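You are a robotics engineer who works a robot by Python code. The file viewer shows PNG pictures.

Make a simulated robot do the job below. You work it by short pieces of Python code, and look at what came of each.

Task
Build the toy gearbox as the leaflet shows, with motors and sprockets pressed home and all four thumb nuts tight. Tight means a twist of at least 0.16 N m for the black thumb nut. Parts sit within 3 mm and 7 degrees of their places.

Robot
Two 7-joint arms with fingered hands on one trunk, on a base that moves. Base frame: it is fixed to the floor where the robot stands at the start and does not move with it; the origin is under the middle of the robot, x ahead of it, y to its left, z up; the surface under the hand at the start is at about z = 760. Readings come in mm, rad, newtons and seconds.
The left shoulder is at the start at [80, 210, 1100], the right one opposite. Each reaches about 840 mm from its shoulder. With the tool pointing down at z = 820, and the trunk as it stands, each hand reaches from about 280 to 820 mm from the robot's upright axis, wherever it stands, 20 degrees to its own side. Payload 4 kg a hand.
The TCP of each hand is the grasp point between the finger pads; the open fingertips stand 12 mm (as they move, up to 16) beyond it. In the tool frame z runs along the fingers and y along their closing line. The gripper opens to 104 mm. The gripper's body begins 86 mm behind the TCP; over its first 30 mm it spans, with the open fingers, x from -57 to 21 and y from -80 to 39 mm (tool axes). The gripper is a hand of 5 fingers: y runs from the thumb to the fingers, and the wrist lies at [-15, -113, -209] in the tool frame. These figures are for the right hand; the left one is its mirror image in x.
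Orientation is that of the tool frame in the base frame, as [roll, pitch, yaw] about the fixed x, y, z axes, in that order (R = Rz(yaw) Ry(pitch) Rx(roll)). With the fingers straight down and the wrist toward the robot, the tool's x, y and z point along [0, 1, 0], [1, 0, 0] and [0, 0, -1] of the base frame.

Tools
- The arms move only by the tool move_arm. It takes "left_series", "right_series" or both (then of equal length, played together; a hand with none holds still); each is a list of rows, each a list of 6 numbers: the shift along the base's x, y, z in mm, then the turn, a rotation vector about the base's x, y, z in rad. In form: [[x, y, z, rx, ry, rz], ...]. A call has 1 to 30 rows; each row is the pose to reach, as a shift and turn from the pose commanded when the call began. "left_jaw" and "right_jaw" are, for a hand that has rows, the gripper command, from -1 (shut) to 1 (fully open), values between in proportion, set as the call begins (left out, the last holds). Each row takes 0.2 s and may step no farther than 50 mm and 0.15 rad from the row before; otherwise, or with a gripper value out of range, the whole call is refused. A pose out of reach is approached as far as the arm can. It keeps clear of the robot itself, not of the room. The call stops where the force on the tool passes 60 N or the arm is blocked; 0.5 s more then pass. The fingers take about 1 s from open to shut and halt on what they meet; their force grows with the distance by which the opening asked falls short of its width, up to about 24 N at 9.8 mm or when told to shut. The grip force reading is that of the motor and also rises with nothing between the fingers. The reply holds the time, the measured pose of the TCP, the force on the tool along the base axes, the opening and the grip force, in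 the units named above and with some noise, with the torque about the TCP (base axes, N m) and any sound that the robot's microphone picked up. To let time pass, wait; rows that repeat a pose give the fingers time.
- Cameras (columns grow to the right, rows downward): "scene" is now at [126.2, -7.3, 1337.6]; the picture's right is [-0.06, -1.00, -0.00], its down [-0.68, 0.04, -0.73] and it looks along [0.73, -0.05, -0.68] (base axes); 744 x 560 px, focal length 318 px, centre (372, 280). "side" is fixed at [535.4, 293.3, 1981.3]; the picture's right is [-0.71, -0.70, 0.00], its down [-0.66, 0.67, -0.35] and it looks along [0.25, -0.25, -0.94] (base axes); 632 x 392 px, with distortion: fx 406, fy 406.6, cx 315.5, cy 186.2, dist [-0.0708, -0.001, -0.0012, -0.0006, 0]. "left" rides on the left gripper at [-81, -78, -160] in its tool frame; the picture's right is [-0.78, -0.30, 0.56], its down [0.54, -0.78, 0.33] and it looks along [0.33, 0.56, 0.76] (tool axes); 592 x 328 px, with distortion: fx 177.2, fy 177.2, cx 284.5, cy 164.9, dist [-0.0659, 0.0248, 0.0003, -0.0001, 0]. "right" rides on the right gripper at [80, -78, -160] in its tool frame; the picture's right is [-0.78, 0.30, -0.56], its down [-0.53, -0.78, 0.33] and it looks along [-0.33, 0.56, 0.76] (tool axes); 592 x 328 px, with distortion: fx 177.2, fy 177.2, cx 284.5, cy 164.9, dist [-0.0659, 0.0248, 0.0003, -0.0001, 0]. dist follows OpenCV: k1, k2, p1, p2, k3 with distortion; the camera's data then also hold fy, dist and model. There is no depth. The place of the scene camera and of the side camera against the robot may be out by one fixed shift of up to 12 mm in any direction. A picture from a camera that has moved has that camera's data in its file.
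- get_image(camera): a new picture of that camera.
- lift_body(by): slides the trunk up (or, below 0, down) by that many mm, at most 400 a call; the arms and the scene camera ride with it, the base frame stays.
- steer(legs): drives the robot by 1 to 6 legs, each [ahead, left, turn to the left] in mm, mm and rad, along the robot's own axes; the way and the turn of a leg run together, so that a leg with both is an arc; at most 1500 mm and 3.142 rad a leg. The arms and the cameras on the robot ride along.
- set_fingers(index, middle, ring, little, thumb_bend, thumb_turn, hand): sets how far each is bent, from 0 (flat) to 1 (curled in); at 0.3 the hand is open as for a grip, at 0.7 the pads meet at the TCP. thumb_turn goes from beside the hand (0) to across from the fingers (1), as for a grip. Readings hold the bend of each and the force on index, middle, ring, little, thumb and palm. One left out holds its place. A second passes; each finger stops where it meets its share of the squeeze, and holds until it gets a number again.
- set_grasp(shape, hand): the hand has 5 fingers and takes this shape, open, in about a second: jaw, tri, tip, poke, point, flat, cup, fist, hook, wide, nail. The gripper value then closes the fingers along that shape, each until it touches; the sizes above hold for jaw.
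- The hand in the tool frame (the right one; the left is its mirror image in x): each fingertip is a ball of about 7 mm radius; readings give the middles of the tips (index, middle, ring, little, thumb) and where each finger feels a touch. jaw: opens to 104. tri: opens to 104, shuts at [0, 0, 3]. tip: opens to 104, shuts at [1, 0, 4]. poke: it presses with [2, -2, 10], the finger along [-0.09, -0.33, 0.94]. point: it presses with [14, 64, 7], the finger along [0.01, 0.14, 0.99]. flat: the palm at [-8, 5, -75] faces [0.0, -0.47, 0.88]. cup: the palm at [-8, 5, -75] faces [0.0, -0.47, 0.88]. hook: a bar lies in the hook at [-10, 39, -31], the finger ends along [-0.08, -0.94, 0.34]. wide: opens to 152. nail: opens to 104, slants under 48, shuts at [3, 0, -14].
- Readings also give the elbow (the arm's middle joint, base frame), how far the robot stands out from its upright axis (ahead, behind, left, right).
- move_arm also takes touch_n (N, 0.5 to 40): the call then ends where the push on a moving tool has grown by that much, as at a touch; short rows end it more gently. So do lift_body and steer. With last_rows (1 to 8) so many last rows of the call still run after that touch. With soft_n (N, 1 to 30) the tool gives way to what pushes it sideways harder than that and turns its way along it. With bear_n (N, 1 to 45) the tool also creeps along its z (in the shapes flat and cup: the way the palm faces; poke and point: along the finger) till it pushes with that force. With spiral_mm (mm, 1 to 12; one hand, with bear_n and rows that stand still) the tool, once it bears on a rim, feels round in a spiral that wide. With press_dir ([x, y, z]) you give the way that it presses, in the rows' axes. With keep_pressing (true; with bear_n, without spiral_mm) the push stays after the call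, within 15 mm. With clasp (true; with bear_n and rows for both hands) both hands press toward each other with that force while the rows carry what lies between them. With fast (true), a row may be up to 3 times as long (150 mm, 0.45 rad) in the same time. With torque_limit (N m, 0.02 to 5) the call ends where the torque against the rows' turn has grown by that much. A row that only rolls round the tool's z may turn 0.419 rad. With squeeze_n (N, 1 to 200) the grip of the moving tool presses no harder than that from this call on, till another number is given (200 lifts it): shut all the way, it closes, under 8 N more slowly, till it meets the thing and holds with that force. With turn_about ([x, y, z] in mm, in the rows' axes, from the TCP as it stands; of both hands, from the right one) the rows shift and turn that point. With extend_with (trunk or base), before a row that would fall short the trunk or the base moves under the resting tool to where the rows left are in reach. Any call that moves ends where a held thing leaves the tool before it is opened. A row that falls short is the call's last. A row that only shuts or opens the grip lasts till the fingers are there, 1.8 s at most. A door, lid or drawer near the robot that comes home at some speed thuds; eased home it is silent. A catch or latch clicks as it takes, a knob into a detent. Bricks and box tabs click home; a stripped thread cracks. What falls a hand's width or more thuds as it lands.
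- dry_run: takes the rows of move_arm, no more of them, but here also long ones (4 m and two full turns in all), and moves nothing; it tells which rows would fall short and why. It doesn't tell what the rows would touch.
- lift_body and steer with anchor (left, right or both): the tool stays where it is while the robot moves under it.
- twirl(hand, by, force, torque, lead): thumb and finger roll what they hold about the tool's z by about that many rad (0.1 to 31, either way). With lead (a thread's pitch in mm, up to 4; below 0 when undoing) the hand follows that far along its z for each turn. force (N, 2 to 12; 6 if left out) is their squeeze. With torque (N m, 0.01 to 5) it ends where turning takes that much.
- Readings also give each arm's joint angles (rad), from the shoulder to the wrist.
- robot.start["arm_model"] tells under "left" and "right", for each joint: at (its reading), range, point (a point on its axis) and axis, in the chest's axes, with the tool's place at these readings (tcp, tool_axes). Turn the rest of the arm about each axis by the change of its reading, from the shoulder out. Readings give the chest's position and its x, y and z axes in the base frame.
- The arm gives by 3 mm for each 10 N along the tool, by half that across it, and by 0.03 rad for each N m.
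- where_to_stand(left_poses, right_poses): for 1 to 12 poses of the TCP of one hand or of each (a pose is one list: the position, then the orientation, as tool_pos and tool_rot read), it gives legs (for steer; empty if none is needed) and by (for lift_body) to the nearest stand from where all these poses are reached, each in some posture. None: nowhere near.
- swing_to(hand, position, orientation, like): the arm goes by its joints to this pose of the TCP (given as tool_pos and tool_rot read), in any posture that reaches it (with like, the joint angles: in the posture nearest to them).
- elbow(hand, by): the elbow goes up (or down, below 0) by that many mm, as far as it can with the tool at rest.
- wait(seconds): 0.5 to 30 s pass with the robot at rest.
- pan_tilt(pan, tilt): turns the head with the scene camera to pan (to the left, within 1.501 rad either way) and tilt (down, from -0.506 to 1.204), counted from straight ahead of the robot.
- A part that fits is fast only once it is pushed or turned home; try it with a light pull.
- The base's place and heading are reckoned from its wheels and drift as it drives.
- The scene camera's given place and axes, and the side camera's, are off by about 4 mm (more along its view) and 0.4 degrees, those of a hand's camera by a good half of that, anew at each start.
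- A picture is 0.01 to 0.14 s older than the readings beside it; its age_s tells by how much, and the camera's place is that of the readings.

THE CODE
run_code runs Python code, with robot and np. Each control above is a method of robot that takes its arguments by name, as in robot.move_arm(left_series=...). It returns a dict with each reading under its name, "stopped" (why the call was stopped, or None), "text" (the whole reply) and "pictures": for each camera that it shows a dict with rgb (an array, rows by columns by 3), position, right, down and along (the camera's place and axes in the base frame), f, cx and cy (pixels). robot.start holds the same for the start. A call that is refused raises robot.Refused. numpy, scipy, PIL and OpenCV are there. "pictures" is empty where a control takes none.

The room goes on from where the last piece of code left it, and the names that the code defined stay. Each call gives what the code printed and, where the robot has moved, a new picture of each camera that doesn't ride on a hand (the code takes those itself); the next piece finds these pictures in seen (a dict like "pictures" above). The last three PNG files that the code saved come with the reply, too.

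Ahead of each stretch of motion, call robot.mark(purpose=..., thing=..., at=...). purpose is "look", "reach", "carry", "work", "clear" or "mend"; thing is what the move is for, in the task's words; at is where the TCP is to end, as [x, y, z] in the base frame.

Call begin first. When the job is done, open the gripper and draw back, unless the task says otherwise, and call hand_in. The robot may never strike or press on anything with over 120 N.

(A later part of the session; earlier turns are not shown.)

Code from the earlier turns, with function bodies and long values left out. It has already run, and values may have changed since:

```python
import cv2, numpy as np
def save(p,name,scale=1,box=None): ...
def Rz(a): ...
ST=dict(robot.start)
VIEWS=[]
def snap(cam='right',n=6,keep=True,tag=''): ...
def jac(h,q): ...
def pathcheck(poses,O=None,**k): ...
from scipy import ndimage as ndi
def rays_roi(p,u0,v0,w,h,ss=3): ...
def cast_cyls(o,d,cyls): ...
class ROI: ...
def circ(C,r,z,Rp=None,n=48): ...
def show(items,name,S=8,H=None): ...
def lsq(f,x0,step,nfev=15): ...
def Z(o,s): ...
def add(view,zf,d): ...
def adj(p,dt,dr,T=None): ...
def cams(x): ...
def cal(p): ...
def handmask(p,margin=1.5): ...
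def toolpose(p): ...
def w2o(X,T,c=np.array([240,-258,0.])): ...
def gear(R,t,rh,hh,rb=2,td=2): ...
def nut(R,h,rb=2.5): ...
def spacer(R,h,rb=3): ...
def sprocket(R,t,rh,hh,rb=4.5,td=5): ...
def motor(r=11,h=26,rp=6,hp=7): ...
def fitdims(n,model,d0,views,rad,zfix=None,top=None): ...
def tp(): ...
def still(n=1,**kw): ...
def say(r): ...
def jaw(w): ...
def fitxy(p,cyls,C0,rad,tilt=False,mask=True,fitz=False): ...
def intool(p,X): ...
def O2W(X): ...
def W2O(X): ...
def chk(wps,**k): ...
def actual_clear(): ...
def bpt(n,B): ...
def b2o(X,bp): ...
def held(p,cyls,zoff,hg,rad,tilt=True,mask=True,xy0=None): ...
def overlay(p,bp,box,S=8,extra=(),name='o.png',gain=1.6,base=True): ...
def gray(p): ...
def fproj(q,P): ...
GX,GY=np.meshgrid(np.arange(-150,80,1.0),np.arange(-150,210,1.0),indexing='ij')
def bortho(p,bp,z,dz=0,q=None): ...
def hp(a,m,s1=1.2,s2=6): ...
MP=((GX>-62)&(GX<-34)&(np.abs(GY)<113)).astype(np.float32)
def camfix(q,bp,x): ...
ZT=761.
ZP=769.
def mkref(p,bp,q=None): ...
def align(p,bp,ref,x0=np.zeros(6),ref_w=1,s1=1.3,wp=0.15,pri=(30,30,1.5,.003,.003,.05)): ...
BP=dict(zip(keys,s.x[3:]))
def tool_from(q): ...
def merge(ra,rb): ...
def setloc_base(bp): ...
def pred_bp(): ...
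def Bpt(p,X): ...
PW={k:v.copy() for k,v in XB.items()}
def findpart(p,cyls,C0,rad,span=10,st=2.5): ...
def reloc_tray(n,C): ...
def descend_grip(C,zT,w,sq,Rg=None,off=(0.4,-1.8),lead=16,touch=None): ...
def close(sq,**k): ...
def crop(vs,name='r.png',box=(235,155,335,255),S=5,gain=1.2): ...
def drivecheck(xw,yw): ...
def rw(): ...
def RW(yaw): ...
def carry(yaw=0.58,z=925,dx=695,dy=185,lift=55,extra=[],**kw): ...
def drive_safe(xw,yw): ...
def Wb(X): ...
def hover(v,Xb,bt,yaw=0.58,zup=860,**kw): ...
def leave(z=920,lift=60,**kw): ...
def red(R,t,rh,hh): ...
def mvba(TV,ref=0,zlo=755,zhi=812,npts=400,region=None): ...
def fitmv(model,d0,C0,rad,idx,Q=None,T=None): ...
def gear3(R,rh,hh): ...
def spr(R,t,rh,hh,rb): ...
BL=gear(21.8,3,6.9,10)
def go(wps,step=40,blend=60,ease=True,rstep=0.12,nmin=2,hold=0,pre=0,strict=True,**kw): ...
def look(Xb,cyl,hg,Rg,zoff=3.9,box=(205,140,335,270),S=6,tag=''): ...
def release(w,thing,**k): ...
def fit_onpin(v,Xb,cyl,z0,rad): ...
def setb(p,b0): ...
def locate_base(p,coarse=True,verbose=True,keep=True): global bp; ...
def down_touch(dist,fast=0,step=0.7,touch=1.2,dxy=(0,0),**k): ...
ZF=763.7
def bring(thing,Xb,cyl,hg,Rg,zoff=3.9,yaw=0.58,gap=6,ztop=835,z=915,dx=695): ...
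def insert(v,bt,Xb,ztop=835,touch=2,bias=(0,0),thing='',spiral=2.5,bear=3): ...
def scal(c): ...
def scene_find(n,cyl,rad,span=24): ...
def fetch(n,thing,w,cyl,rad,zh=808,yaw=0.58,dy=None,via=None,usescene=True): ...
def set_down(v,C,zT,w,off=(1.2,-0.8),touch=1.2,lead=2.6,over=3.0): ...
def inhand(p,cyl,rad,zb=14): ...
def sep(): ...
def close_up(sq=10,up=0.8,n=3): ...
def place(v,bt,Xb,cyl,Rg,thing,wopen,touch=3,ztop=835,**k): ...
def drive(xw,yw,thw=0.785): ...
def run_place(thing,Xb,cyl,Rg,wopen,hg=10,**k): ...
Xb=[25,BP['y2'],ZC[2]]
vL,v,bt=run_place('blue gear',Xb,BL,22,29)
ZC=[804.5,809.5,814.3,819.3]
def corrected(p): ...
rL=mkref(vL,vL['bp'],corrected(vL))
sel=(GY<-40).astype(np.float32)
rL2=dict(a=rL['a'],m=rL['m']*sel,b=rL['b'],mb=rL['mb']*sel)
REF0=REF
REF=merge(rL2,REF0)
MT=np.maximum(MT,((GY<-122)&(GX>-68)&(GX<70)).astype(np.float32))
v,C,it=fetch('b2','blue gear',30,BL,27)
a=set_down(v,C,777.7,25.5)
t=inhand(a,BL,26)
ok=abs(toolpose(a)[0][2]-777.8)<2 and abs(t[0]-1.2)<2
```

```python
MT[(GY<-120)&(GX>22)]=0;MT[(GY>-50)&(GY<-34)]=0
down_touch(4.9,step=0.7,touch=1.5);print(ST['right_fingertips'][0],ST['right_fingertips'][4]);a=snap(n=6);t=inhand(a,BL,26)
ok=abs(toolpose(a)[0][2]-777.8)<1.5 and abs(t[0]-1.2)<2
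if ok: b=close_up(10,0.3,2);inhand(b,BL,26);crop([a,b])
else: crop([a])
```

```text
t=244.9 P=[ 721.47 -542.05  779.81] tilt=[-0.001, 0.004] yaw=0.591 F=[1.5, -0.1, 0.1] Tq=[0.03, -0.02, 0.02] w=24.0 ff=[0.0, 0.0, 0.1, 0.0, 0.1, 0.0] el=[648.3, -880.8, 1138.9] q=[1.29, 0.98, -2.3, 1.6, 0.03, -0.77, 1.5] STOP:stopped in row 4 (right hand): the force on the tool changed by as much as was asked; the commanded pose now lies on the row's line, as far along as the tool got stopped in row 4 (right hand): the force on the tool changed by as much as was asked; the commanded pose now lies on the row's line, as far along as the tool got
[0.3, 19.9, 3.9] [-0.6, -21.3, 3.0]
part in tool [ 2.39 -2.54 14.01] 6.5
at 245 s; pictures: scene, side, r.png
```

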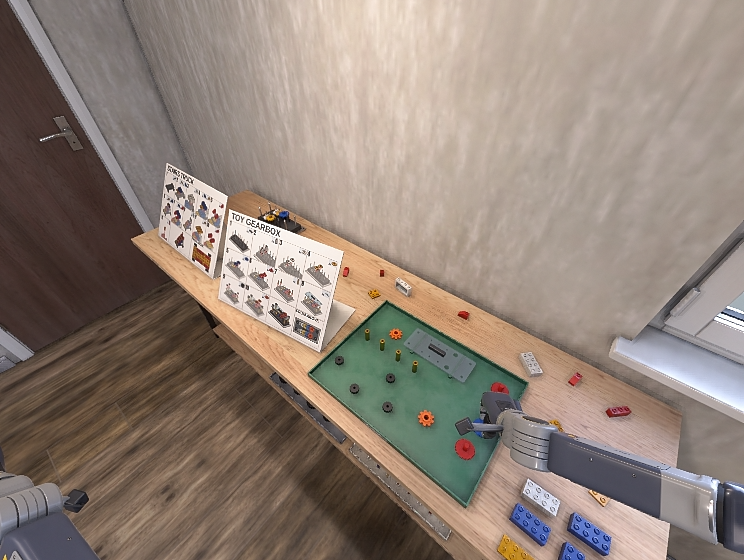

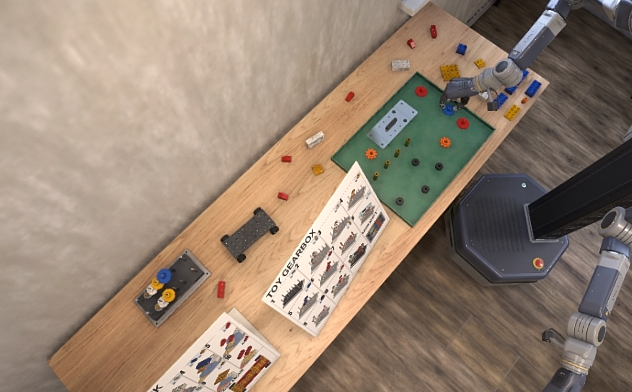

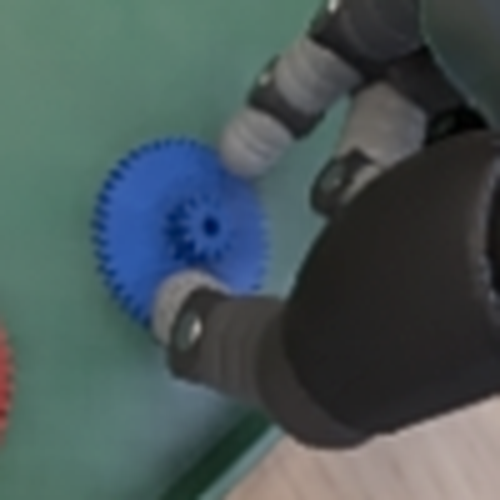

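```python
P,R=tp();d=R@np.array([0.6,-1.9,0])
rows=[[d[0]*.5,d[1]*.5,0.8,0,0,0],[d[0],d[1],0.8,0,0,0]]+[[d[0],d[1],-z,0,0,0] for z in np.arange(0,5.1,0.7)]
say(robot.move_arm(right_series=[list(map(float,x)) for x in rows],touch_n=1.5));print(ST['right_fingertips'][0],ST['right_fingertips'][4]);a=snap(n=6);t=inhand(a,BL,26)
ok=abs(toolpose(a)[0][2]-777.8)<1.5 and abs(t[0]-1.2)<2
if ok: b=close_up(10,0.3,2);inhand(b,BL,26);crop([a,b])
else: crop([a])
```

```text
t=246.4 P=[ 719.34 -542.7   778.7 ] tilt=[-0.001, 0.004] yaw=0.591 F=[0.8, 0.4, 1.3] Tq=[0.02, 0.01, 0.02] w=24.0 ff=[0.3, 0.0, 0.0, 0.1, 0.4, 0.1] el=[643.6, -877.5, 1136.7] q=[1.29, 0.98, -2.31, 1.6, 0.02, -0.77, 1.5] STOP:stopped in row 5 (right hand): the force on the tool changed by as much as was asked; the commanded pose now lies on the row's line, as far along as the tool got stopped in row 5 (right hand): the force on the tool changed by as much as was asked; the commanded pose now lies on the row's line, as far along as the tool got
[0.3, 19.9, 3.9] [0.7, -19.8, 3.3]
part in tool [ 2.13 -0.3  14.01] 6.1
t=247.3 P=[ 719.37 -543.08  779.14] tilt=[-0.001, 0.004] yaw=0.591 F=[-0.1, -0.2, 0.2] Tq=[0.01, -0.01, 0.0] w=18.9 ff=[9.4, 0.0, 0.1, 0.0, 9.7, 0.1] el=[646.2, -880.5, 1140.5] q=[1.3, 0.98, -2.31, 1.6, 0.02, -0.77, 1.5]  
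[1.2, 18.5, 4.5] [-0.5, -19.6, 3.0] sep 38.1
part in tool [ 2.62 -1.   14.01] 6.2
at 247 s; pictures: scene, side, r.png
```

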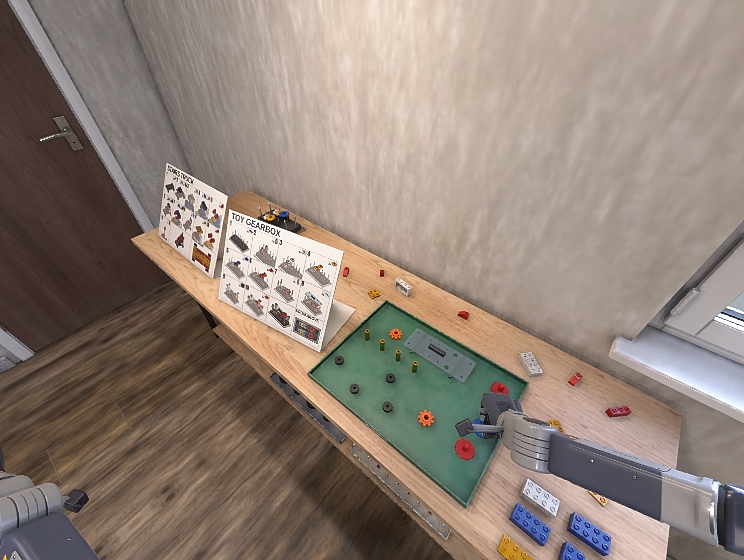

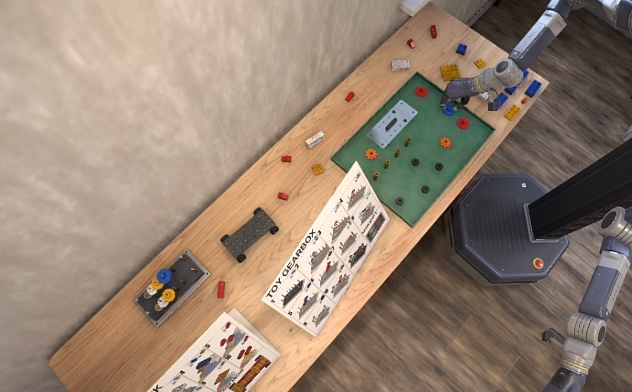

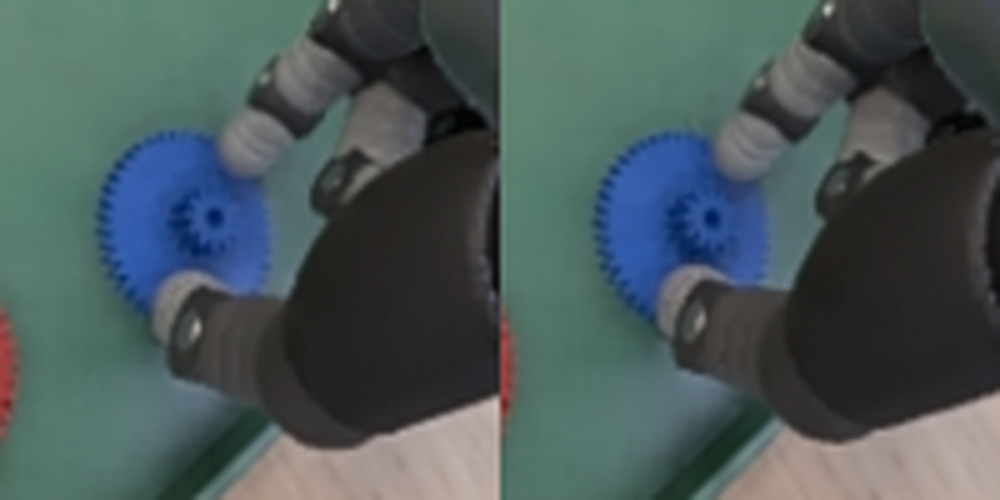

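```python
Xb=[-25,BP['y2'],ZC[2]];vL,v,bt=run_place('blue gear',Xb,BL,22,28)
```

```text
minclear 335 cam row 8/9; end q [ 0.87  1.44 -2.05  1.15  1.08 -0.57  0.9 ] elbow [ 722.27 -782.61 1265.46]
t=250.6 P=[ 913.31 -463.77  914.89] tilt=[0.002, -0.006] yaw=0.592 F=[-0.4, -0.4, -0.2] Tq=[-0.01, 0.03, -0.01] w=19.1 ff=[9.1, 0.0, 0.0, 0.1, 9.3, 0.0] el=[723.1, -787.2, 1260.8] q=[0.89, 1.43, -2.01, 1.18, 1.06, -0.61, 0.9]  
[1.2, 18.5, 4.5] [-0.5, -19.6, 3.0]
drive clearance (np.float64(40.86393410736321), 'cam')
leg [695.75 652.64   0.  ] world [245.18 326.17] 0.777 None
t=256.2 P=[934.86 497.89 915.48] tilt=[-0.0, -0.006] yaw=0.584 F=[0.1, -0.2, -0.5] Tq=[0.01, -0.03, -0.04] w=19.1 ff=[9.1, 0.1, 0.1, 0.1, 9.3, 0.1] el=[743.1, 174.5, 1257.7] q=[0.88, 1.43, -2.01, 1.18, 1.06, -0.61, 0.9]  
base: shift [-12.4   25.06] dth 0.0081 dz 1.3 tilt [0.57 0.49] corr 0.956
held: grip pt tool [ 3.58 -1.55  3.89] tips mid [ 0.35 -0.55  3.75] bottom tool [ 3.62 -1.51 13.89] axis world [0.0, 0.0] rms 8.9
minclear 46 wr row 4/5; end q [ 0.86  1.29 -2.05  1.18  0.79 -0.58  1.09] elbow [ 734.56  183.51 1217.79]
t=257.6 P=[891.58 507.53 855.12] tilt=[0.005, -0.0] yaw=0.602 F=[-0.2, 0.3, 0.3] Tq=[0.01, 0.03, -0.03] w=19.1 ff=[9.1, 0.0, 0.0, 0.0, 9.2, 0.1] el=[734.4, 178.1, 1218.6] q=[0.87, 1.29, -2.04, 1.21, 0.76, -0.6, 1.12]  
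{'up': 139, 'fore': 60, 'wr': 43, 'hand': 63, 'cam': 50}
base: shift [-0.46 -0.77] dth -0.0016 dz -0.91 tilt [-1.14 -0.59] corr 0.923
held: grip pt tool [ 3.04 -1.4   3.89] tips mid [ 0.35 -0.55  3.75] bottom tool [ 3.07 -1.43 13.89] axis world [0.0, 0.0] rms 9.3
target - part [ 0.26  1.02 -7.13]
t=260.8 P=[892.98 508.   829.02] tilt=[0.005, -0.002] yaw=0.602 F=[-0.3, 0.0, -0.8] Tq=[0.0, 0.02, -0.01] w=19.9 ff=[9.0, 0.1, 0.1, 0.1, 9.1, 0.1] el=[729.0, 188.2, 1195.2] q=[0.85, 1.22, -2.04, 1.13, 0.72, -0.56, 1.11] STOP:stopped in row 14 (right hand): the force on the tool changed by as much as was asked; the commanded pose now lies on the row's line, as far along as the tool got stopped in row 14 (right hand): the force on the tool changed by as much as was asked; the commanded pose now lies on the row's line, as far along as the tool got
depth below tip 19.0 of 20.700000000000045
{'up': 119, 'fore': 51, 'wr': 37, 'hand': 57, 'cam': 58}
base: shift [ 0.41 -0.03] dth 0.0003 dz 0.1 tilt [-2.48 -3.39] corr 0.859
seat err [-0.76  0.54 -0.77]
t=261.9 P=[893.04 507.92 829.25] tilt=[0.006, -0.002] yaw=0.602 F=[0.1, 0.3, -0.5] Tq=[-0.03, 0.03, -0.01] w=28.9 ff=[0.1, 0.1, 0.0, 0.0, 0.1, 0.0] el=[729.0, 188.2, 1195.2] q=[0.85, 1.22, -2.04, 1.13, 0.72, -0.56, 1.11]  
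t=263.4 P=[924.01 511.2  921.4 ] tilt=[-0.005, -0.0] yaw=0.601 F=[0.3, -0.7, 0.0] Tq=[0.0, 0.01, 0.01] w=29.1 ff=[0.0, 0.0, 0.1, 0.1, 0.1, 0.0] el=[743.9, 176.0, 1257.1] q=[0.87, 1.43, -1.98, 1.2, 1.04, -0.64, 0.9]  
{'up': 179, 'fore': 122, 'wr': 105, 'hand': 124, 'cam': 96}
base: shift [0.52 0.56] dth 0.0008 dz 1.8 tilt [ 0.66 -1.88] corr 0.954
on pin z [817.14] 14.9
at 263 s; pictures: scene, side, h.png, o.png
```

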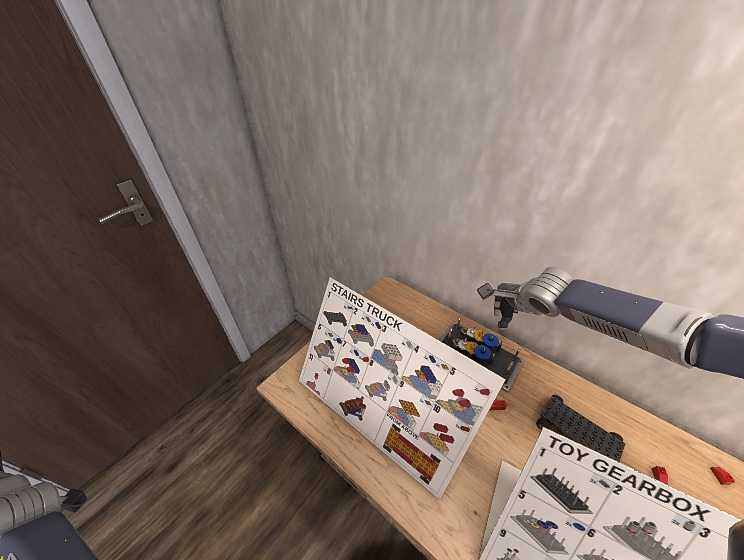

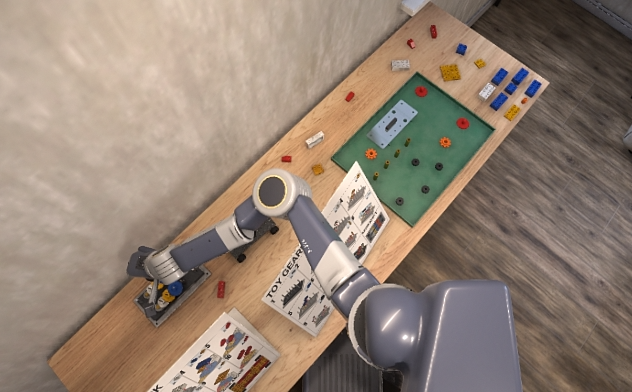

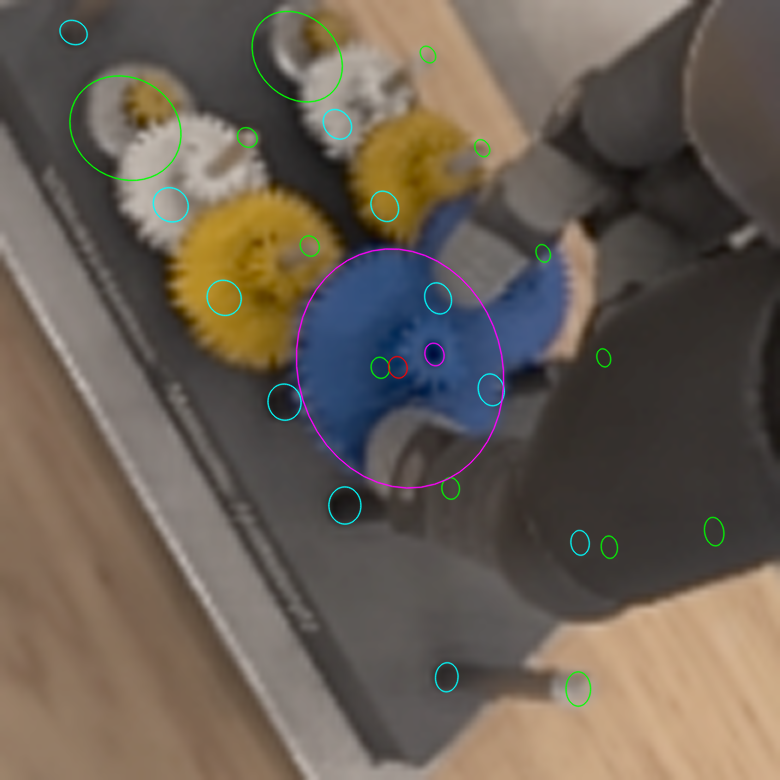

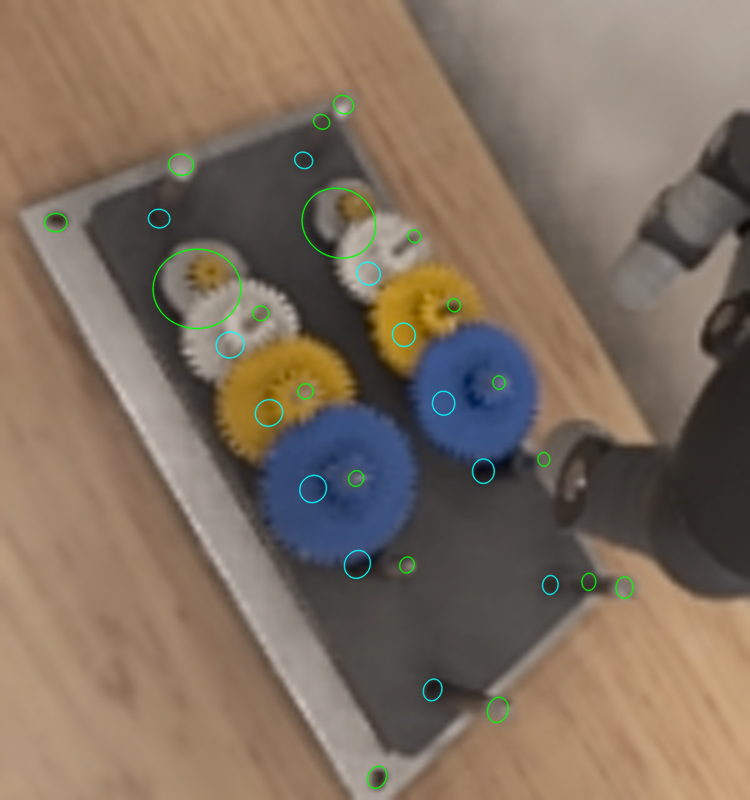

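```python
for n,d in(('r1',12),('r2',10),('k2',5)): PW[n][1]-=d
RE=red(21.8,3,6.2,22)
v,C,it=fetch('r1','red gear',30,RE,28,zh=815,dy=150)
roi=it[0];x,e=lsq(lambda x:roi.resid(red(x[2],3,x[3],x[4]),np.r_[x[:2],ZF]),[C[0],C[1],21.8,6.2,22],.3);print(x,e)
show([it,(roi,red(x[2],3,x[3],x[4]),np.r_[x[:2],ZF],None)],'f.png',H=220);save(v,'r.png',3,(120,60,400,328));vr1=v
```

```text
drive clearance (np.float64(54.983469511657745), 'cam')
leg [-707.35 -690.26    0.02] world [ 249.21 -683.75] 0.783 None
t=269.0 P=[ 935.24 -472.28  920.11] tilt=[-0.004, 0.0] yaw=0.614 F=[0.0, -0.4, -0.2] Tq=[0.01, -0.01, -0.03] w=29.1 ff=[0.0, 0.0, 0.0, 0.0, 0.0, 0.0] el=[760.7, -809.9, 1255.9] q=[0.88, 1.43, -1.98, 1.2, 1.04, -0.64, 0.9]  
scene: shift [13.38 -1.22] 6.7
minclear 374 cam row 0/6; end q [ 1.05  1.13 -2.1   1.4   0.42 -0.68  1.3 ] elbow [ 726.3  -851.92 1174.06]
t=271.2 P=[ 840.51 -514.74  814.48] tilt=[-0.006, 0.001] yaw=0.604 F=[-0.6, 0.3, 0.4] Tq=[-0.04, 0.02, -0.04] w=29.7 ff=[0.0, 0.0, 0.1, 0.1, 0.0, 0.1] el=[727.5, -852.1, 1172.4] q=[1.05, 1.13, -2.09, 1.4, 0.42, -0.68, 1.28]  
hand: [ 840.61 -517.55  763.7 ] vs expected [ 0.41 -1.27] 5.1
[ 840.59 -517.52   21.91    6.93   24.06] 4.94407385651335
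at 271 s; pictures: scene, side, f.png, r.png
```

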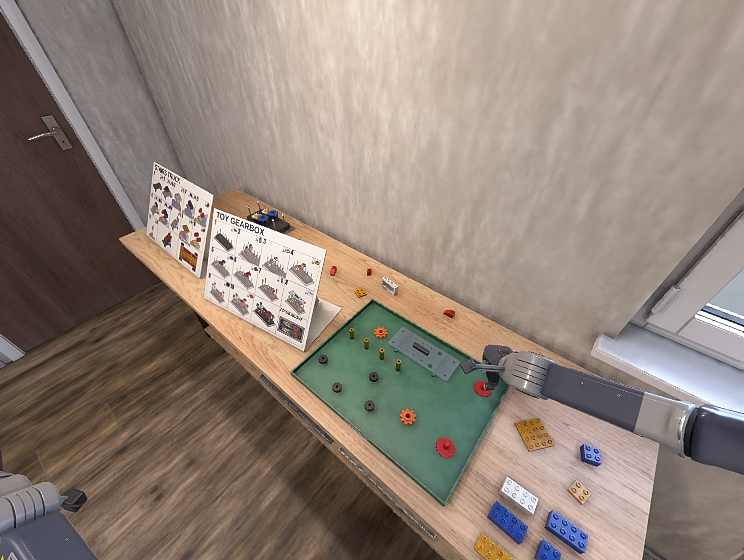

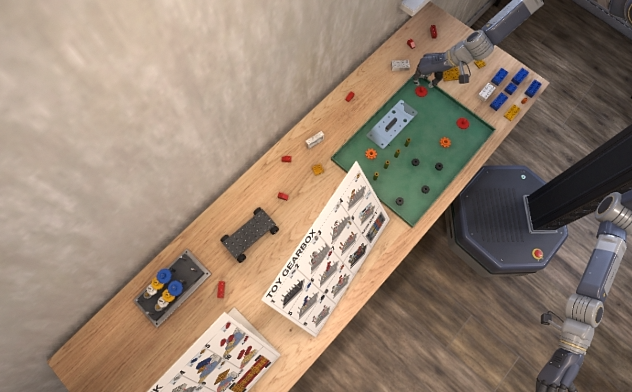

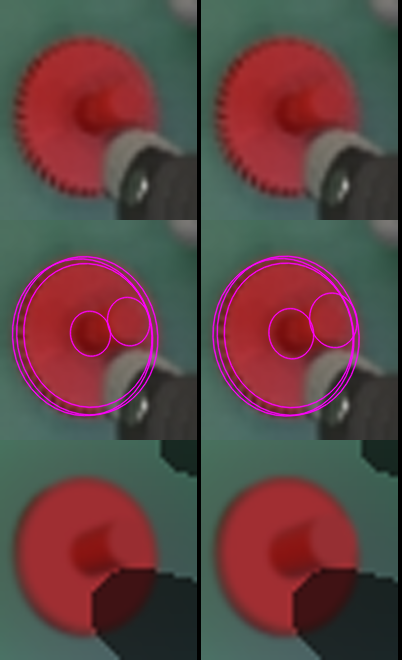

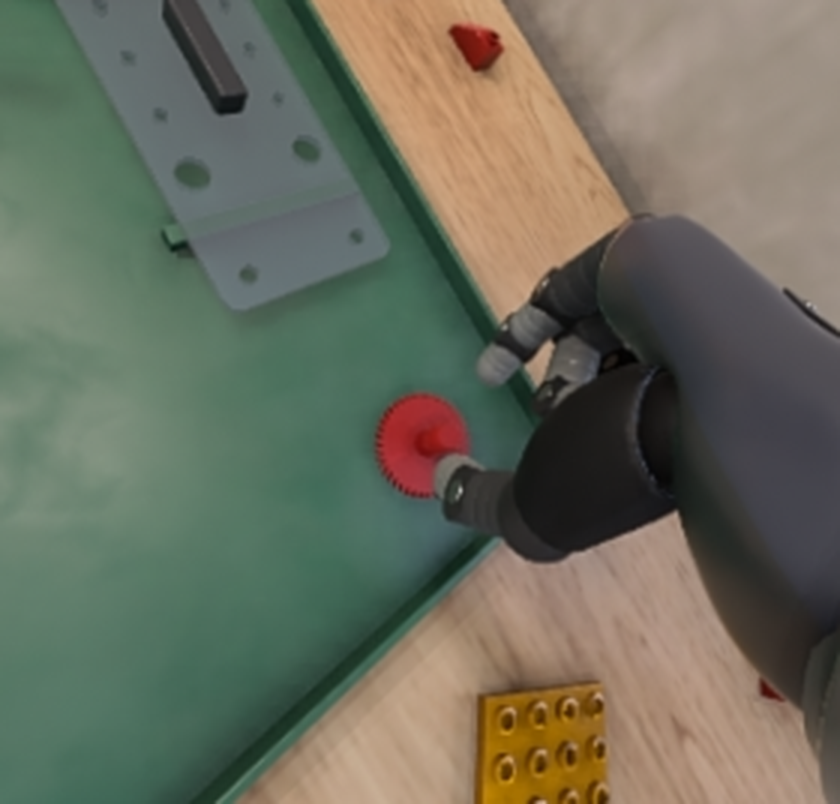

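```python
RE=red(21.9,3,6.2,23)
a=set_down(v,C,777.9,26.3,off=(1.2,0.0));t=inhand(a,RE,26)
ok=abs(toolpose(a)[0][2]-777.9)<1.6 and abs(t[0]-1.2)<2
if ok: b=close_up(10,0.3,2);inhand(b,RE,26);crop([a,b])
else: crop([a])
```

```text
t=274.6 P=[ 842.53 -519.35  778.41] tilt=[-0.005, -0.001] yaw=0.608 F=[0.3, 0.5, 0.0] Tq=[0.0, -0.03, 0.0] w=27.6 ff=[0.4, 0.0, 0.0, 0.1, 0.0, 0.1] el=[719.5, -845.3, 1151.1] q=[1.04, 1.05, -2.11, 1.3, 0.35, -0.61, 1.31] STOP:stopped in row 14 (right hand): the force on the tool changed by as much as was asked; the commanded pose now lies on the row's line, as far along as the tool got stopped in row 14 (right hand): the force on the tool changed by as much as was asked; the commanded pose now lies on the row's line, as far along as the tool got
[-0.1, 20.2, 3.8] [0.2, -20.9, 3.1]
part in tool [ 1.48 -0.32 14.  ] 6.5
t=275.9 P=[ 842.54 -517.99  778.77] tilt=[-0.004, -0.002] yaw=0.605 F=[0.7, 0.4, -0.1] Tq=[0.0, -0.02, 0.02] w=21.9 ff=[8.3, 0.1, 0.1, 0.1, 8.1, 0.0] el=[716.4, -847.2, 1150.5] q=[1.04, 1.06, -2.11, 1.3, 0.36, -0.61, 1.3]  
[0.4, 18.2, 4.2] [0.2, -20.9, 3.1] sep 39.1
part in tool [ 2.01 -2.54 14.01] 6.2
at 276 s; pictures: scene, side, r.png
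```

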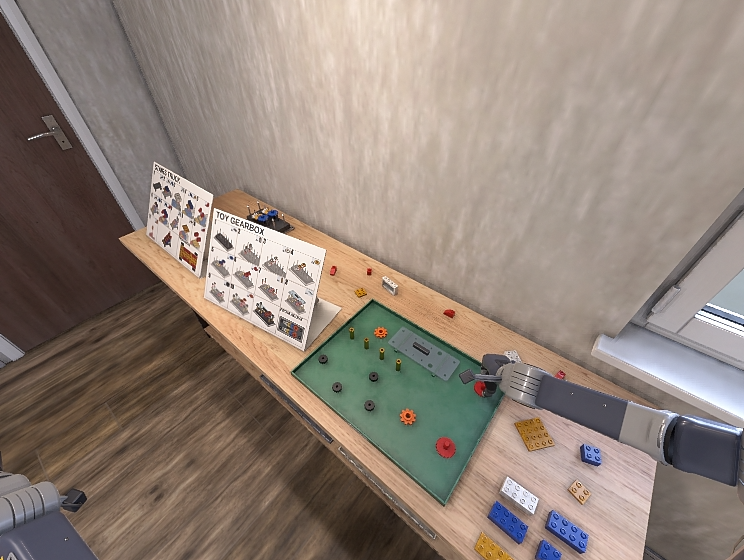

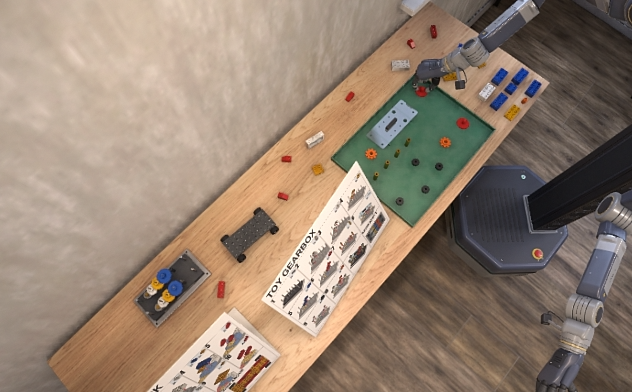

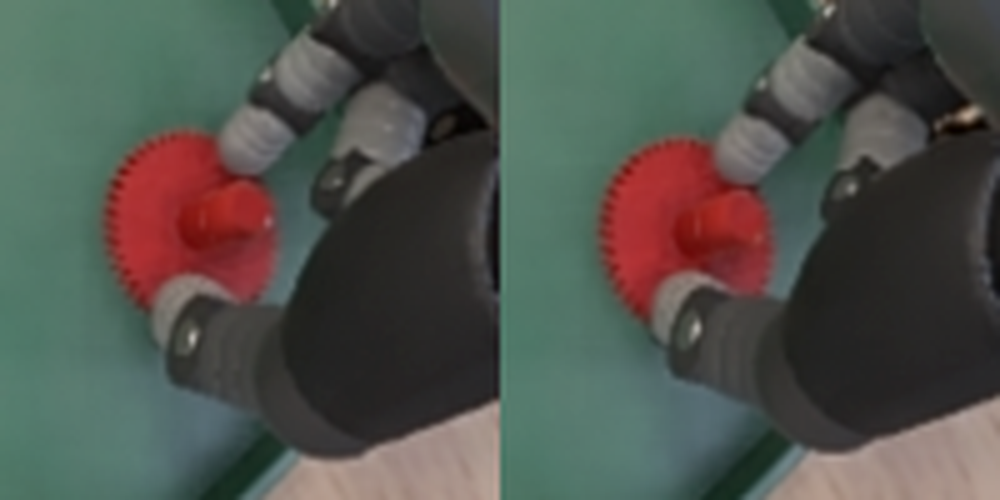

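```python
Xb=[25,BP['y3'],ZC[3]];vL,v,bt=run_place('red gear',Xb,RE,22,29)
```

```text
minclear 378 cam row 6/7; end q [ 0.87  1.43 -2.01  1.15  1.08 -0.6   0.87] elbow [ 758.52 -805.26 1256.92]
t=278.8 P=[ 947.09 -480.49  914.81] tilt=[0.0, 0.003] yaw=0.597 F=[-0.1, 0.1, 0.1] Tq=[-0.03, 0.04, -0.03] w=21.9 ff=[8.1, 0.1, 0.1, 0.0, 8.0, 0.1] el=[762.8, -813.4, 1254.6] q=[0.89, 1.43, -1.99, 1.18, 1.05, -0.62, 0.89]  
[0.4, 18.2, 4.2] [0.2, -20.9, 3.1]
drive clearance (np.float64(50.22486443838882), 'cam')
leg [684.81 684.17   0.  ] world [230.39 274.24] 0.786 None
t=284.0 P=[921.85 477.65 915.42] tilt=[0.002, 0.004] yaw=0.601 F=[0.7, -0.5, 0.3] Tq=[0.0, 0.02, -0.02] w=21.9 ff=[8.1, 0.1, 0.0, 0.1, 7.9, 0.1] el=[735.1, 147.8, 1257.2] q=[0.89, 1.43, -1.99, 1.18, 1.05, -0.62, 0.9]  
base: shift [-13.31   5.34] dth 0.0085 dz 0.95 tilt [-0.43 -4.89] corr 0.912
held: grip pt tool [ 2.2  -3.04  3.9 ] tips mid [ 0.3  -1.35  3.65] bottom tool [ 2.18 -3.07 13.9 ] axis world [0.0, 0.0] rms 7.7
minclear 90 cam row 0/5; end q [ 0.76  1.28 -2.    0.87  1.15 -0.49  0.72] elbow [ 730.36  184.7  1212.44]
t=285.4 P=[943.8  490.51 855.74] tilt=[-0.003, 0.001] yaw=0.612 F=[0.1, 0.2, -0.5] Tq=[0.04, 0.0, -0.01] w=21.9 ff=[8.1, 0.0, 0.0, 0.1, 7.9, 0.0] el=[730.2, 185.9, 1216.3] q=[0.76, 1.28, -2.0, 0.89, 1.13, -0.5, 0.73]  
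{'up': 136, 'fore': 107, 'wr': 94, 'hand': 114, 'cam': 100}
base: shift [-1.04  0.14] dth 0.0006 dz 1.19 tilt [ -5.09 -11.61] corr 0.815
held: grip pt tool [ 2.46 -3.14  3.91] tips mid [ 0.3  -1.35  3.65] bottom tool [ 2.44 -3.12 13.91] axis world [0.0, 0.0] rms 8.3
target - part [ 0.69 -1.08 -5.16]
t=287.7 P=[945.   489.33 845.59] tilt=[-0.002, 0.003] yaw=0.610 F=[-0.7, -0.3, -0.6] Tq=[0.03, -0.03, -0.03] w=21.0 ff=[8.5, 0.0, 0.1, 0.0, 8.8, 0.0] el=[728.4, 182.7, 1205.4] q=[0.76, 1.26, -1.99, 0.86, 1.13, -0.48, 0.71] STOP:stopped in row 9 (right hand): the force on the tool changed by as much as was asked; the commanded pose now lies on the row's line, as far along as the tool got stopped in row 9 (right hand): the force on the tool changed by as much as was asked; the commanded pose now lies on the row's line, as far along as the tool got
depth below tip 5.0 of 15.700000000000045
{'up': 128, 'fore': 105, 'wr': 94, 'hand': 114, 'cam': 104}
base: shift [-0.07  0.66] dth -0.0015 dz 0.87 tilt [-0.77 -4.4 ] corr 0.699
Traceback (most recent call last):
  File "code80", line 2, in <module>
    Xb=[25,BP['y3'],ZC[3]];vL,v,bt=run_place('red gear',Xb,RE,22,29)
                                   ~~~~~~~~~^^^^^^^^^^^^^^^^^^^^^^^^
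  File "code73", line 5, in run_place
    if np.abs(err[:2]).max()<3.5 and np.abs(bt[:2]-mid[:2]-[1.7,-1]).max()<2.2: return place(v,bt,Xb,cyl,Rg,thing,wopen),v,bt
                                                                                       ~~~~~^^^^^^^^^^^^^^^^^^^^^^^^^^^^
  File "code71", line 4, in place
    v=snap(n=6,tag='seated');locate_base(v,False);se=Bpt(v,Xb)-(toolpose(v)[0]+toolpose(v)[1]@bt);print('seat err',se)
                             ~~~~~~~~~~~^^^^^^^^^
  File "code58", line 17, in locate_base
    assert c>0.7,'base not found'
           ^^^^^
AssertionError: base not found
at 288 s; pictures: scene, side, o.png, h.png
```

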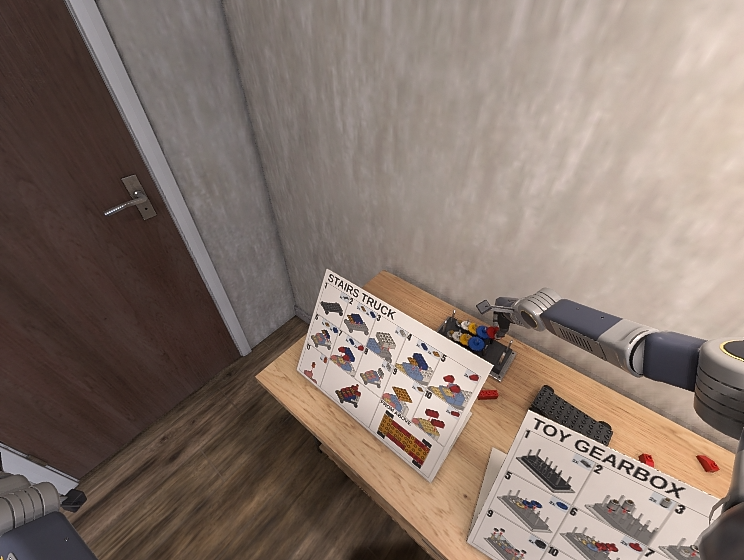

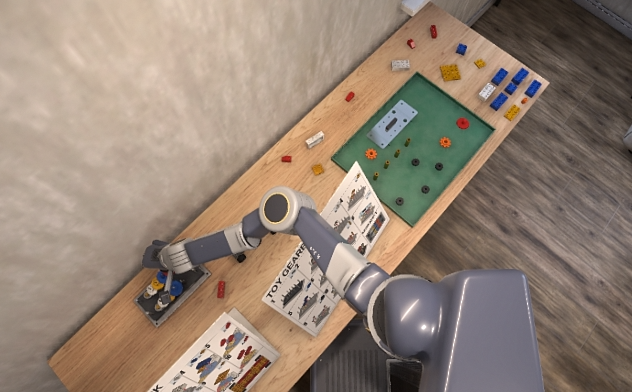

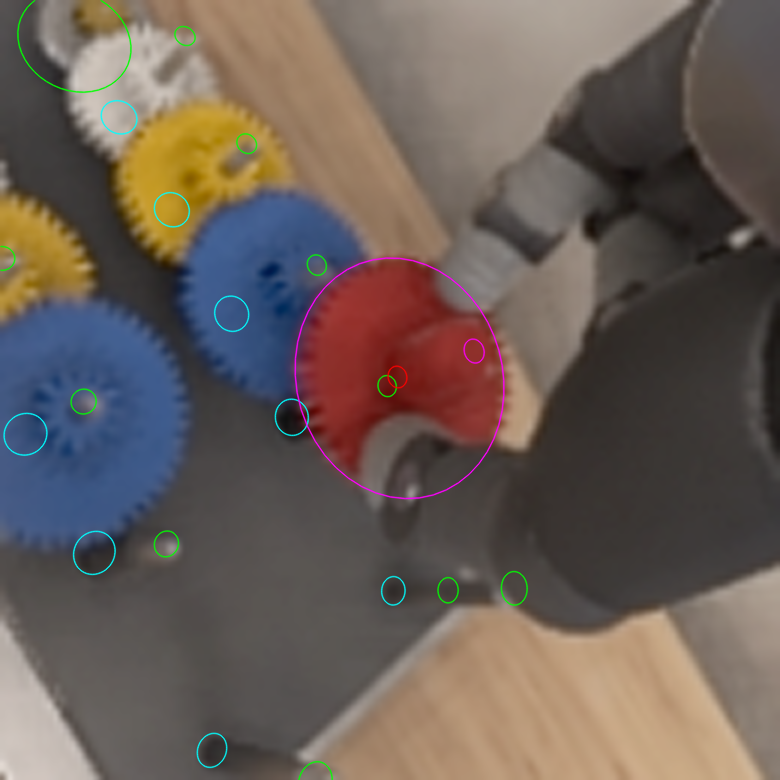

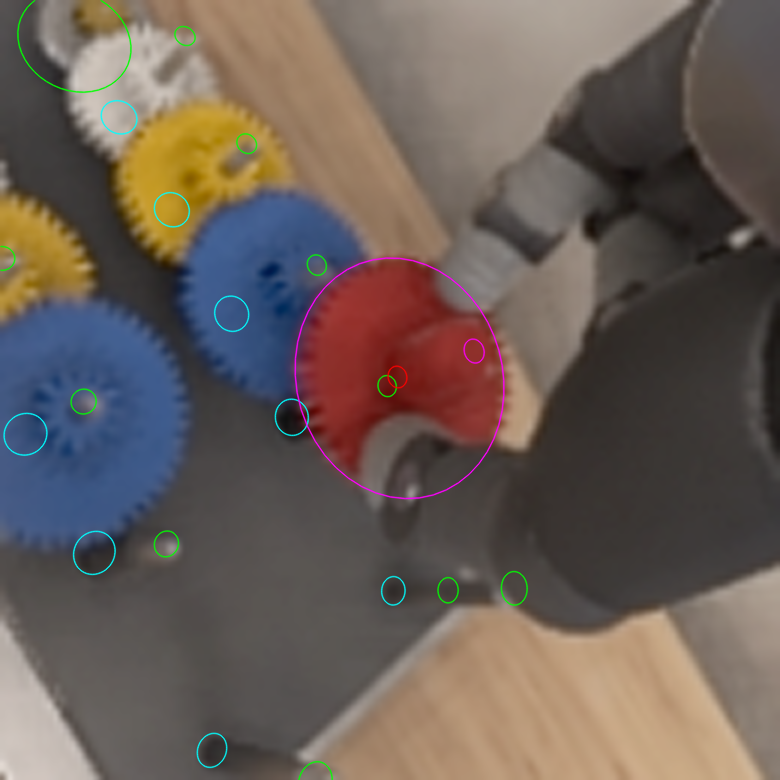

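```python
vs=VIEWS[-1];vh=VIEWS[-2];print(vs['tag'],vh['tag'])
def dbg(p,b):
    a,m=bortho(p,b,ZT);M=cv2.erode(m,np.ones((9,9)))*REF['m']*MT;A=hp(REF['a'],M);B=hp(a,M);a2,m2=bortho(p,b,ZP);Mb=cv2.erode(m2,np.ones((9,9)))*REF['mb']*MP
    f=lambda z,k:np.clip(128+k*z,0,255).astype(np.uint8)[::-1,::-1]
    return np.vstack([np.hstack([f(A,1500),f(B,1500)]),np.hstack([f(hp(REF['b'],Mb),300),f(hp(a2,Mb),300)])[100:]])
save(dbg(vh,vh['bp']),'m.png',2);save(vs,'r.png',2)
```

```text
seated red gear hover
at 288 s; pictures: m.png, r.png
```

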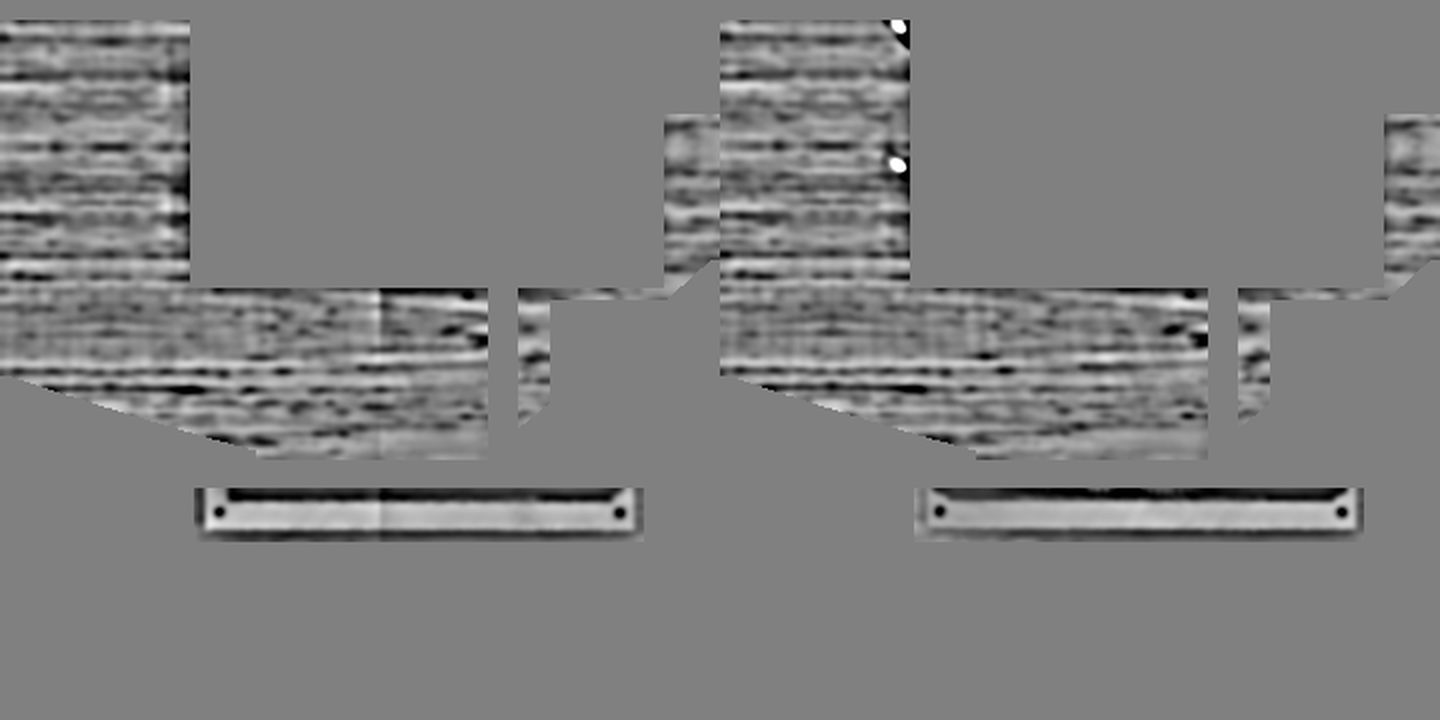

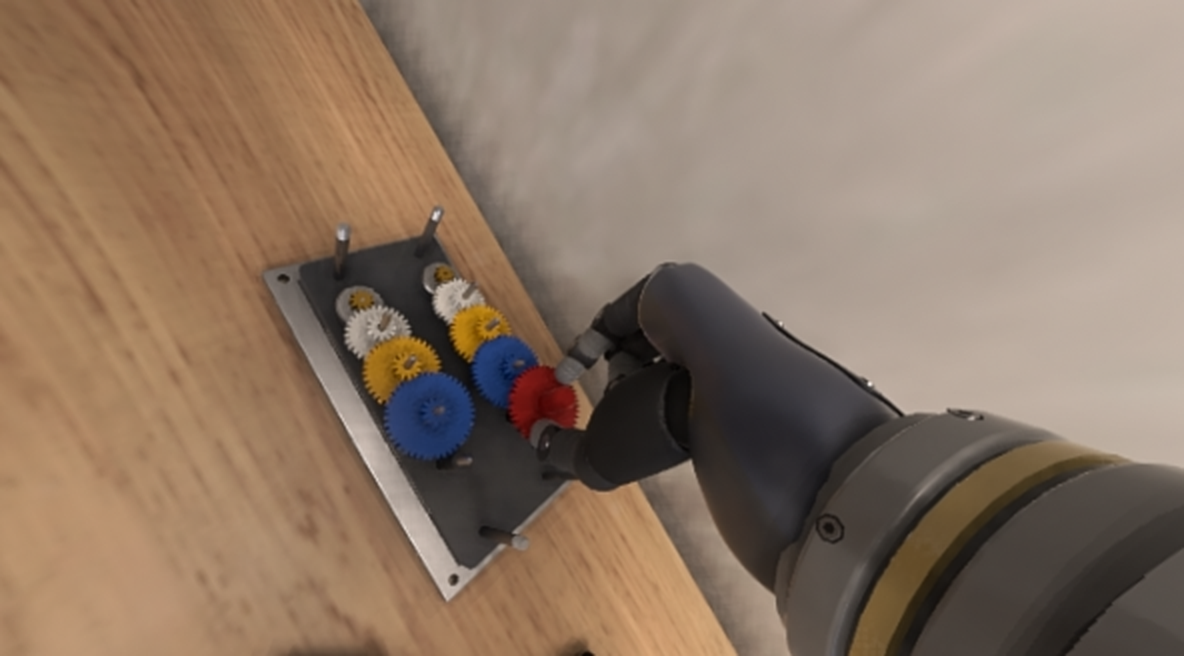

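```python
def occl(q,bp,z):
    o=Rz(-bp[2])@(np.array(q['position'])-[bp[0],bp[1],0]);m=np.ones(GX.shape,bool)
    for zz,hx,hy in[(z+(793-z)*k,43,95) for k in (0.5,1)]+[(zz,49,100) for zz in(803,813,823,833)]+[(zz,46,100) for zz in (843,853)]:
        t=(zz-z)/(o[2]-z);m&=~((np.abs(GX+(o[0]-GX)*t)<hx)&(np.abs(GY+(o[1]-GY)*t)<hy))
    return m.astype(np.float32)
def bortho(p,bp,z,dz=0,q=None,full=True):
    q=cal(p) if q is None else q;P=b2o(np.c_[GX.ravel(),GY.ravel(),np.full(GX.size,z+dz)],bp);uv=fproj(q,P).astype(np.float32)
    if 'hm' not in p: p['hm']=cv2.erode(handmask(p,4),np.ones((5,5),np.uint8));p['hm'][:2]=0;p['hm'][-2:]=0;p['hm'][:,:2]=0
    u,v=uv[:,0].reshape(GX.shape),uv[:,1].reshape(GX.shape);a=ndi.map_coordinates(gray(p),[v,u],order=1,mode='nearest')
    if not full: return a,None
    m=cv2.remap(p['hm'],u,v,cv2.INTER_NEAREST,borderValue=0).astype(np.float32)
    if z<765: m=m*occl(q,bp,z)
    return a,m
MT=(((GX<-62)|((np.abs(GY)>114)&(GX<68)))&~((GX<-76)&(GY<-68))).astype(np.float32)
MP=((GX>-62)&(GX<-43)&(np.abs(GY)<113)).astype(np.float32)
def flat(a,m): g=lambda x:cv2.GaussianBlur(x,(0,0),14);return (a-g(a*m)/(g(m)+1e-6))*m
def buildref(vs):
    A=W=B=WB=0
    for p in vs:
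        q=corrected(p);wt=(250/(q['position'][2]-ZT))**2
        a,m=bortho(p,p['bp'],ZT,q=q);m=m*cv2.dilate(MT,np.ones((3,3)));w=cv2.GaussianBlur(cv2.erode(m,np.ones((5,5))),(0,0),2)*m*wt+1e-4*m;A=A+flat(a,m)*w;W=W+w
        b,m=bortho(p,p['bp'],ZP,q=q);m=m*cv2.dilate(MP,np.ones((3,3)));w=cv2.GaussianBlur(cv2.erode(m,np.ones((3,3))),(0,0),1)*m*wt+1e-4*m;B=B+flat(b,m)*w;WB=WB+w
    return dict(a=(A/(W+1e-9)).astype(np.float32),m=(W>0.05).astype(np.float32),b=(B/(WB+1e-9)).astype(np.float32),mb=(WB>0.01).astype(np.float32))
def align(p,bp,ref,x0=np.zeros(6),s1=1.3,wp=0.25,pri=(30,30,1.5,.002,.002,.05)):
    q=cal(p);q0=camfix(q,bp,x0);ker=np.ones((9,9))
    M=cv2.erode(bortho(p,bp,ZT,q=q0)[1],ker)*ref['m']*MT;Mb=cv2.erode(bortho(p,bp,ZP,q=q0)[1],ker)*ref['mb']*MP
    A=hp(ref['a'],M,s1)[M>0];B=hp(ref['b'],Mb,s1)[Mb>0];pri=np.array(pri)
    def f(x):
        qq=camfix(q,bp,x);a=hp(bortho(p,bp,ZT,q=qq,full=False)[0],M,s1)[M>0];b=hp(bortho(p,bp,ZP,q=qq,full=False)[0],Mb,s1)[Mb>0]
        ga=(a@A)/(a@a);gb=(b@B)/(b@b+1e-9)
        rho=lambda r,c:r/np.sqrt(1+(r/c)**2)**0.5
        return np.r_[rho(a*ga-A,.006)/0.02,rho((b*gb-B)*wp,.006)/0.02,x/pri]
    x,e=lsq(f,x0,[.3,.3,.3,.001,.001,.002],12)
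    a=hp(bortho(p,bp,ZT,q=camfix(q,bp,x))[0],M,s1)[M>0]
    return x,float(a@A/np.sqrt((a@a)*(A@A)))
good=[p for p in VIEWS if 'bp' in p and p['tag'] in('base885','base828','after mA','base mB','motors in','base w1','w1 hover','white gear hover','yellow gear hover','base yellow gear','base white gear')]
REF=buildref(good);print(len(good))
more=[p for p in VIEWS if 'bp' in p and p['tag'] in('blue gear hover','base blue gear','base red gear','red gear hover')]+[p for p in VIEWS if p['tag']=='left'][-2:]
for p in more:
    old=p['bp'].copy();ob=p['bx'].copy();x,c=align(p,old,REF);p['bp']=np.r_[old[:2]+x[:2],old[2]+x[5]];p['bx']=np.r_[0,0,x[2],x[3],x[4],0];print(p['tag'],x[:3],x[3:]*1000,round(c,3),'was',ob[2],ob[3:5]*1000)
REF=buildref(good+more)
setloc_base(vh['bp']);locate_base(vs,False)
for p in(vh,vs): P,R=toolpose(p);print('tip err',Bpt(p,[25,BP['y3'],835])-(P+R@bt))
save(dbg(vs,vs['bp']),'m.png',1.5);overlay(vs,vs['bp'],(175,140,335,300),5,gain=1.4);
```

```text
13
base blue gear [ 0.    0.02 -0.05] [ 1.11 -0.73 -0.19] 0.976 was 0.20090989472845483 [ 0.38 -1.41]
blue gear hover [ 0.07 -0.07  0.74] [-2.23  0.65 -0.1 ] 0.983 was 0.9845328818150805 [-3.37 -1.22]
base blue gear [-0.02  0.06  1.09] [ 1.2   0.7  -0.18] 0.977 was 1.299827409486597 [0.57 0.49]
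blue gear hover [-0.02 -0.   -1.18] [ 0.06 -0.82 -0.16] 0.952 was -0.9099167994221019 [-1.14 -0.59]
base red gear [ 0.12 -0.24  0.57] [ 0.86 -1.73 -0.27] 0.97 was 0.9450939209185004 [-0.43 -4.89]
red gear hover [ 0.58 -0.98 -0.01] [-0.59  1.48 -0.8 ] 0.976 was 1.1893905893322458 [ -5.09 -11.61]
left [ 0.01 -0.   -0.57] [ 1.93 -0.41 -0.17] 0.973 was -0.34467146066548426 [ 1.14 -1.03]
left [0.   0.02 1.53] [ 1.61 -1.43 -0.11] 0.978 was 1.79638659946505 [ 0.66 -1.88]
base: shift [-0.41  1.33] dth -0.0011 dz 0.45 tilt [-0.03  1.25] corr 0.982
tip err [ 0.68 -3.72 -6.89]
tip err [-0.98 -1.3   3.7 ]
at 288 s; pictures: m.png, o.png
```

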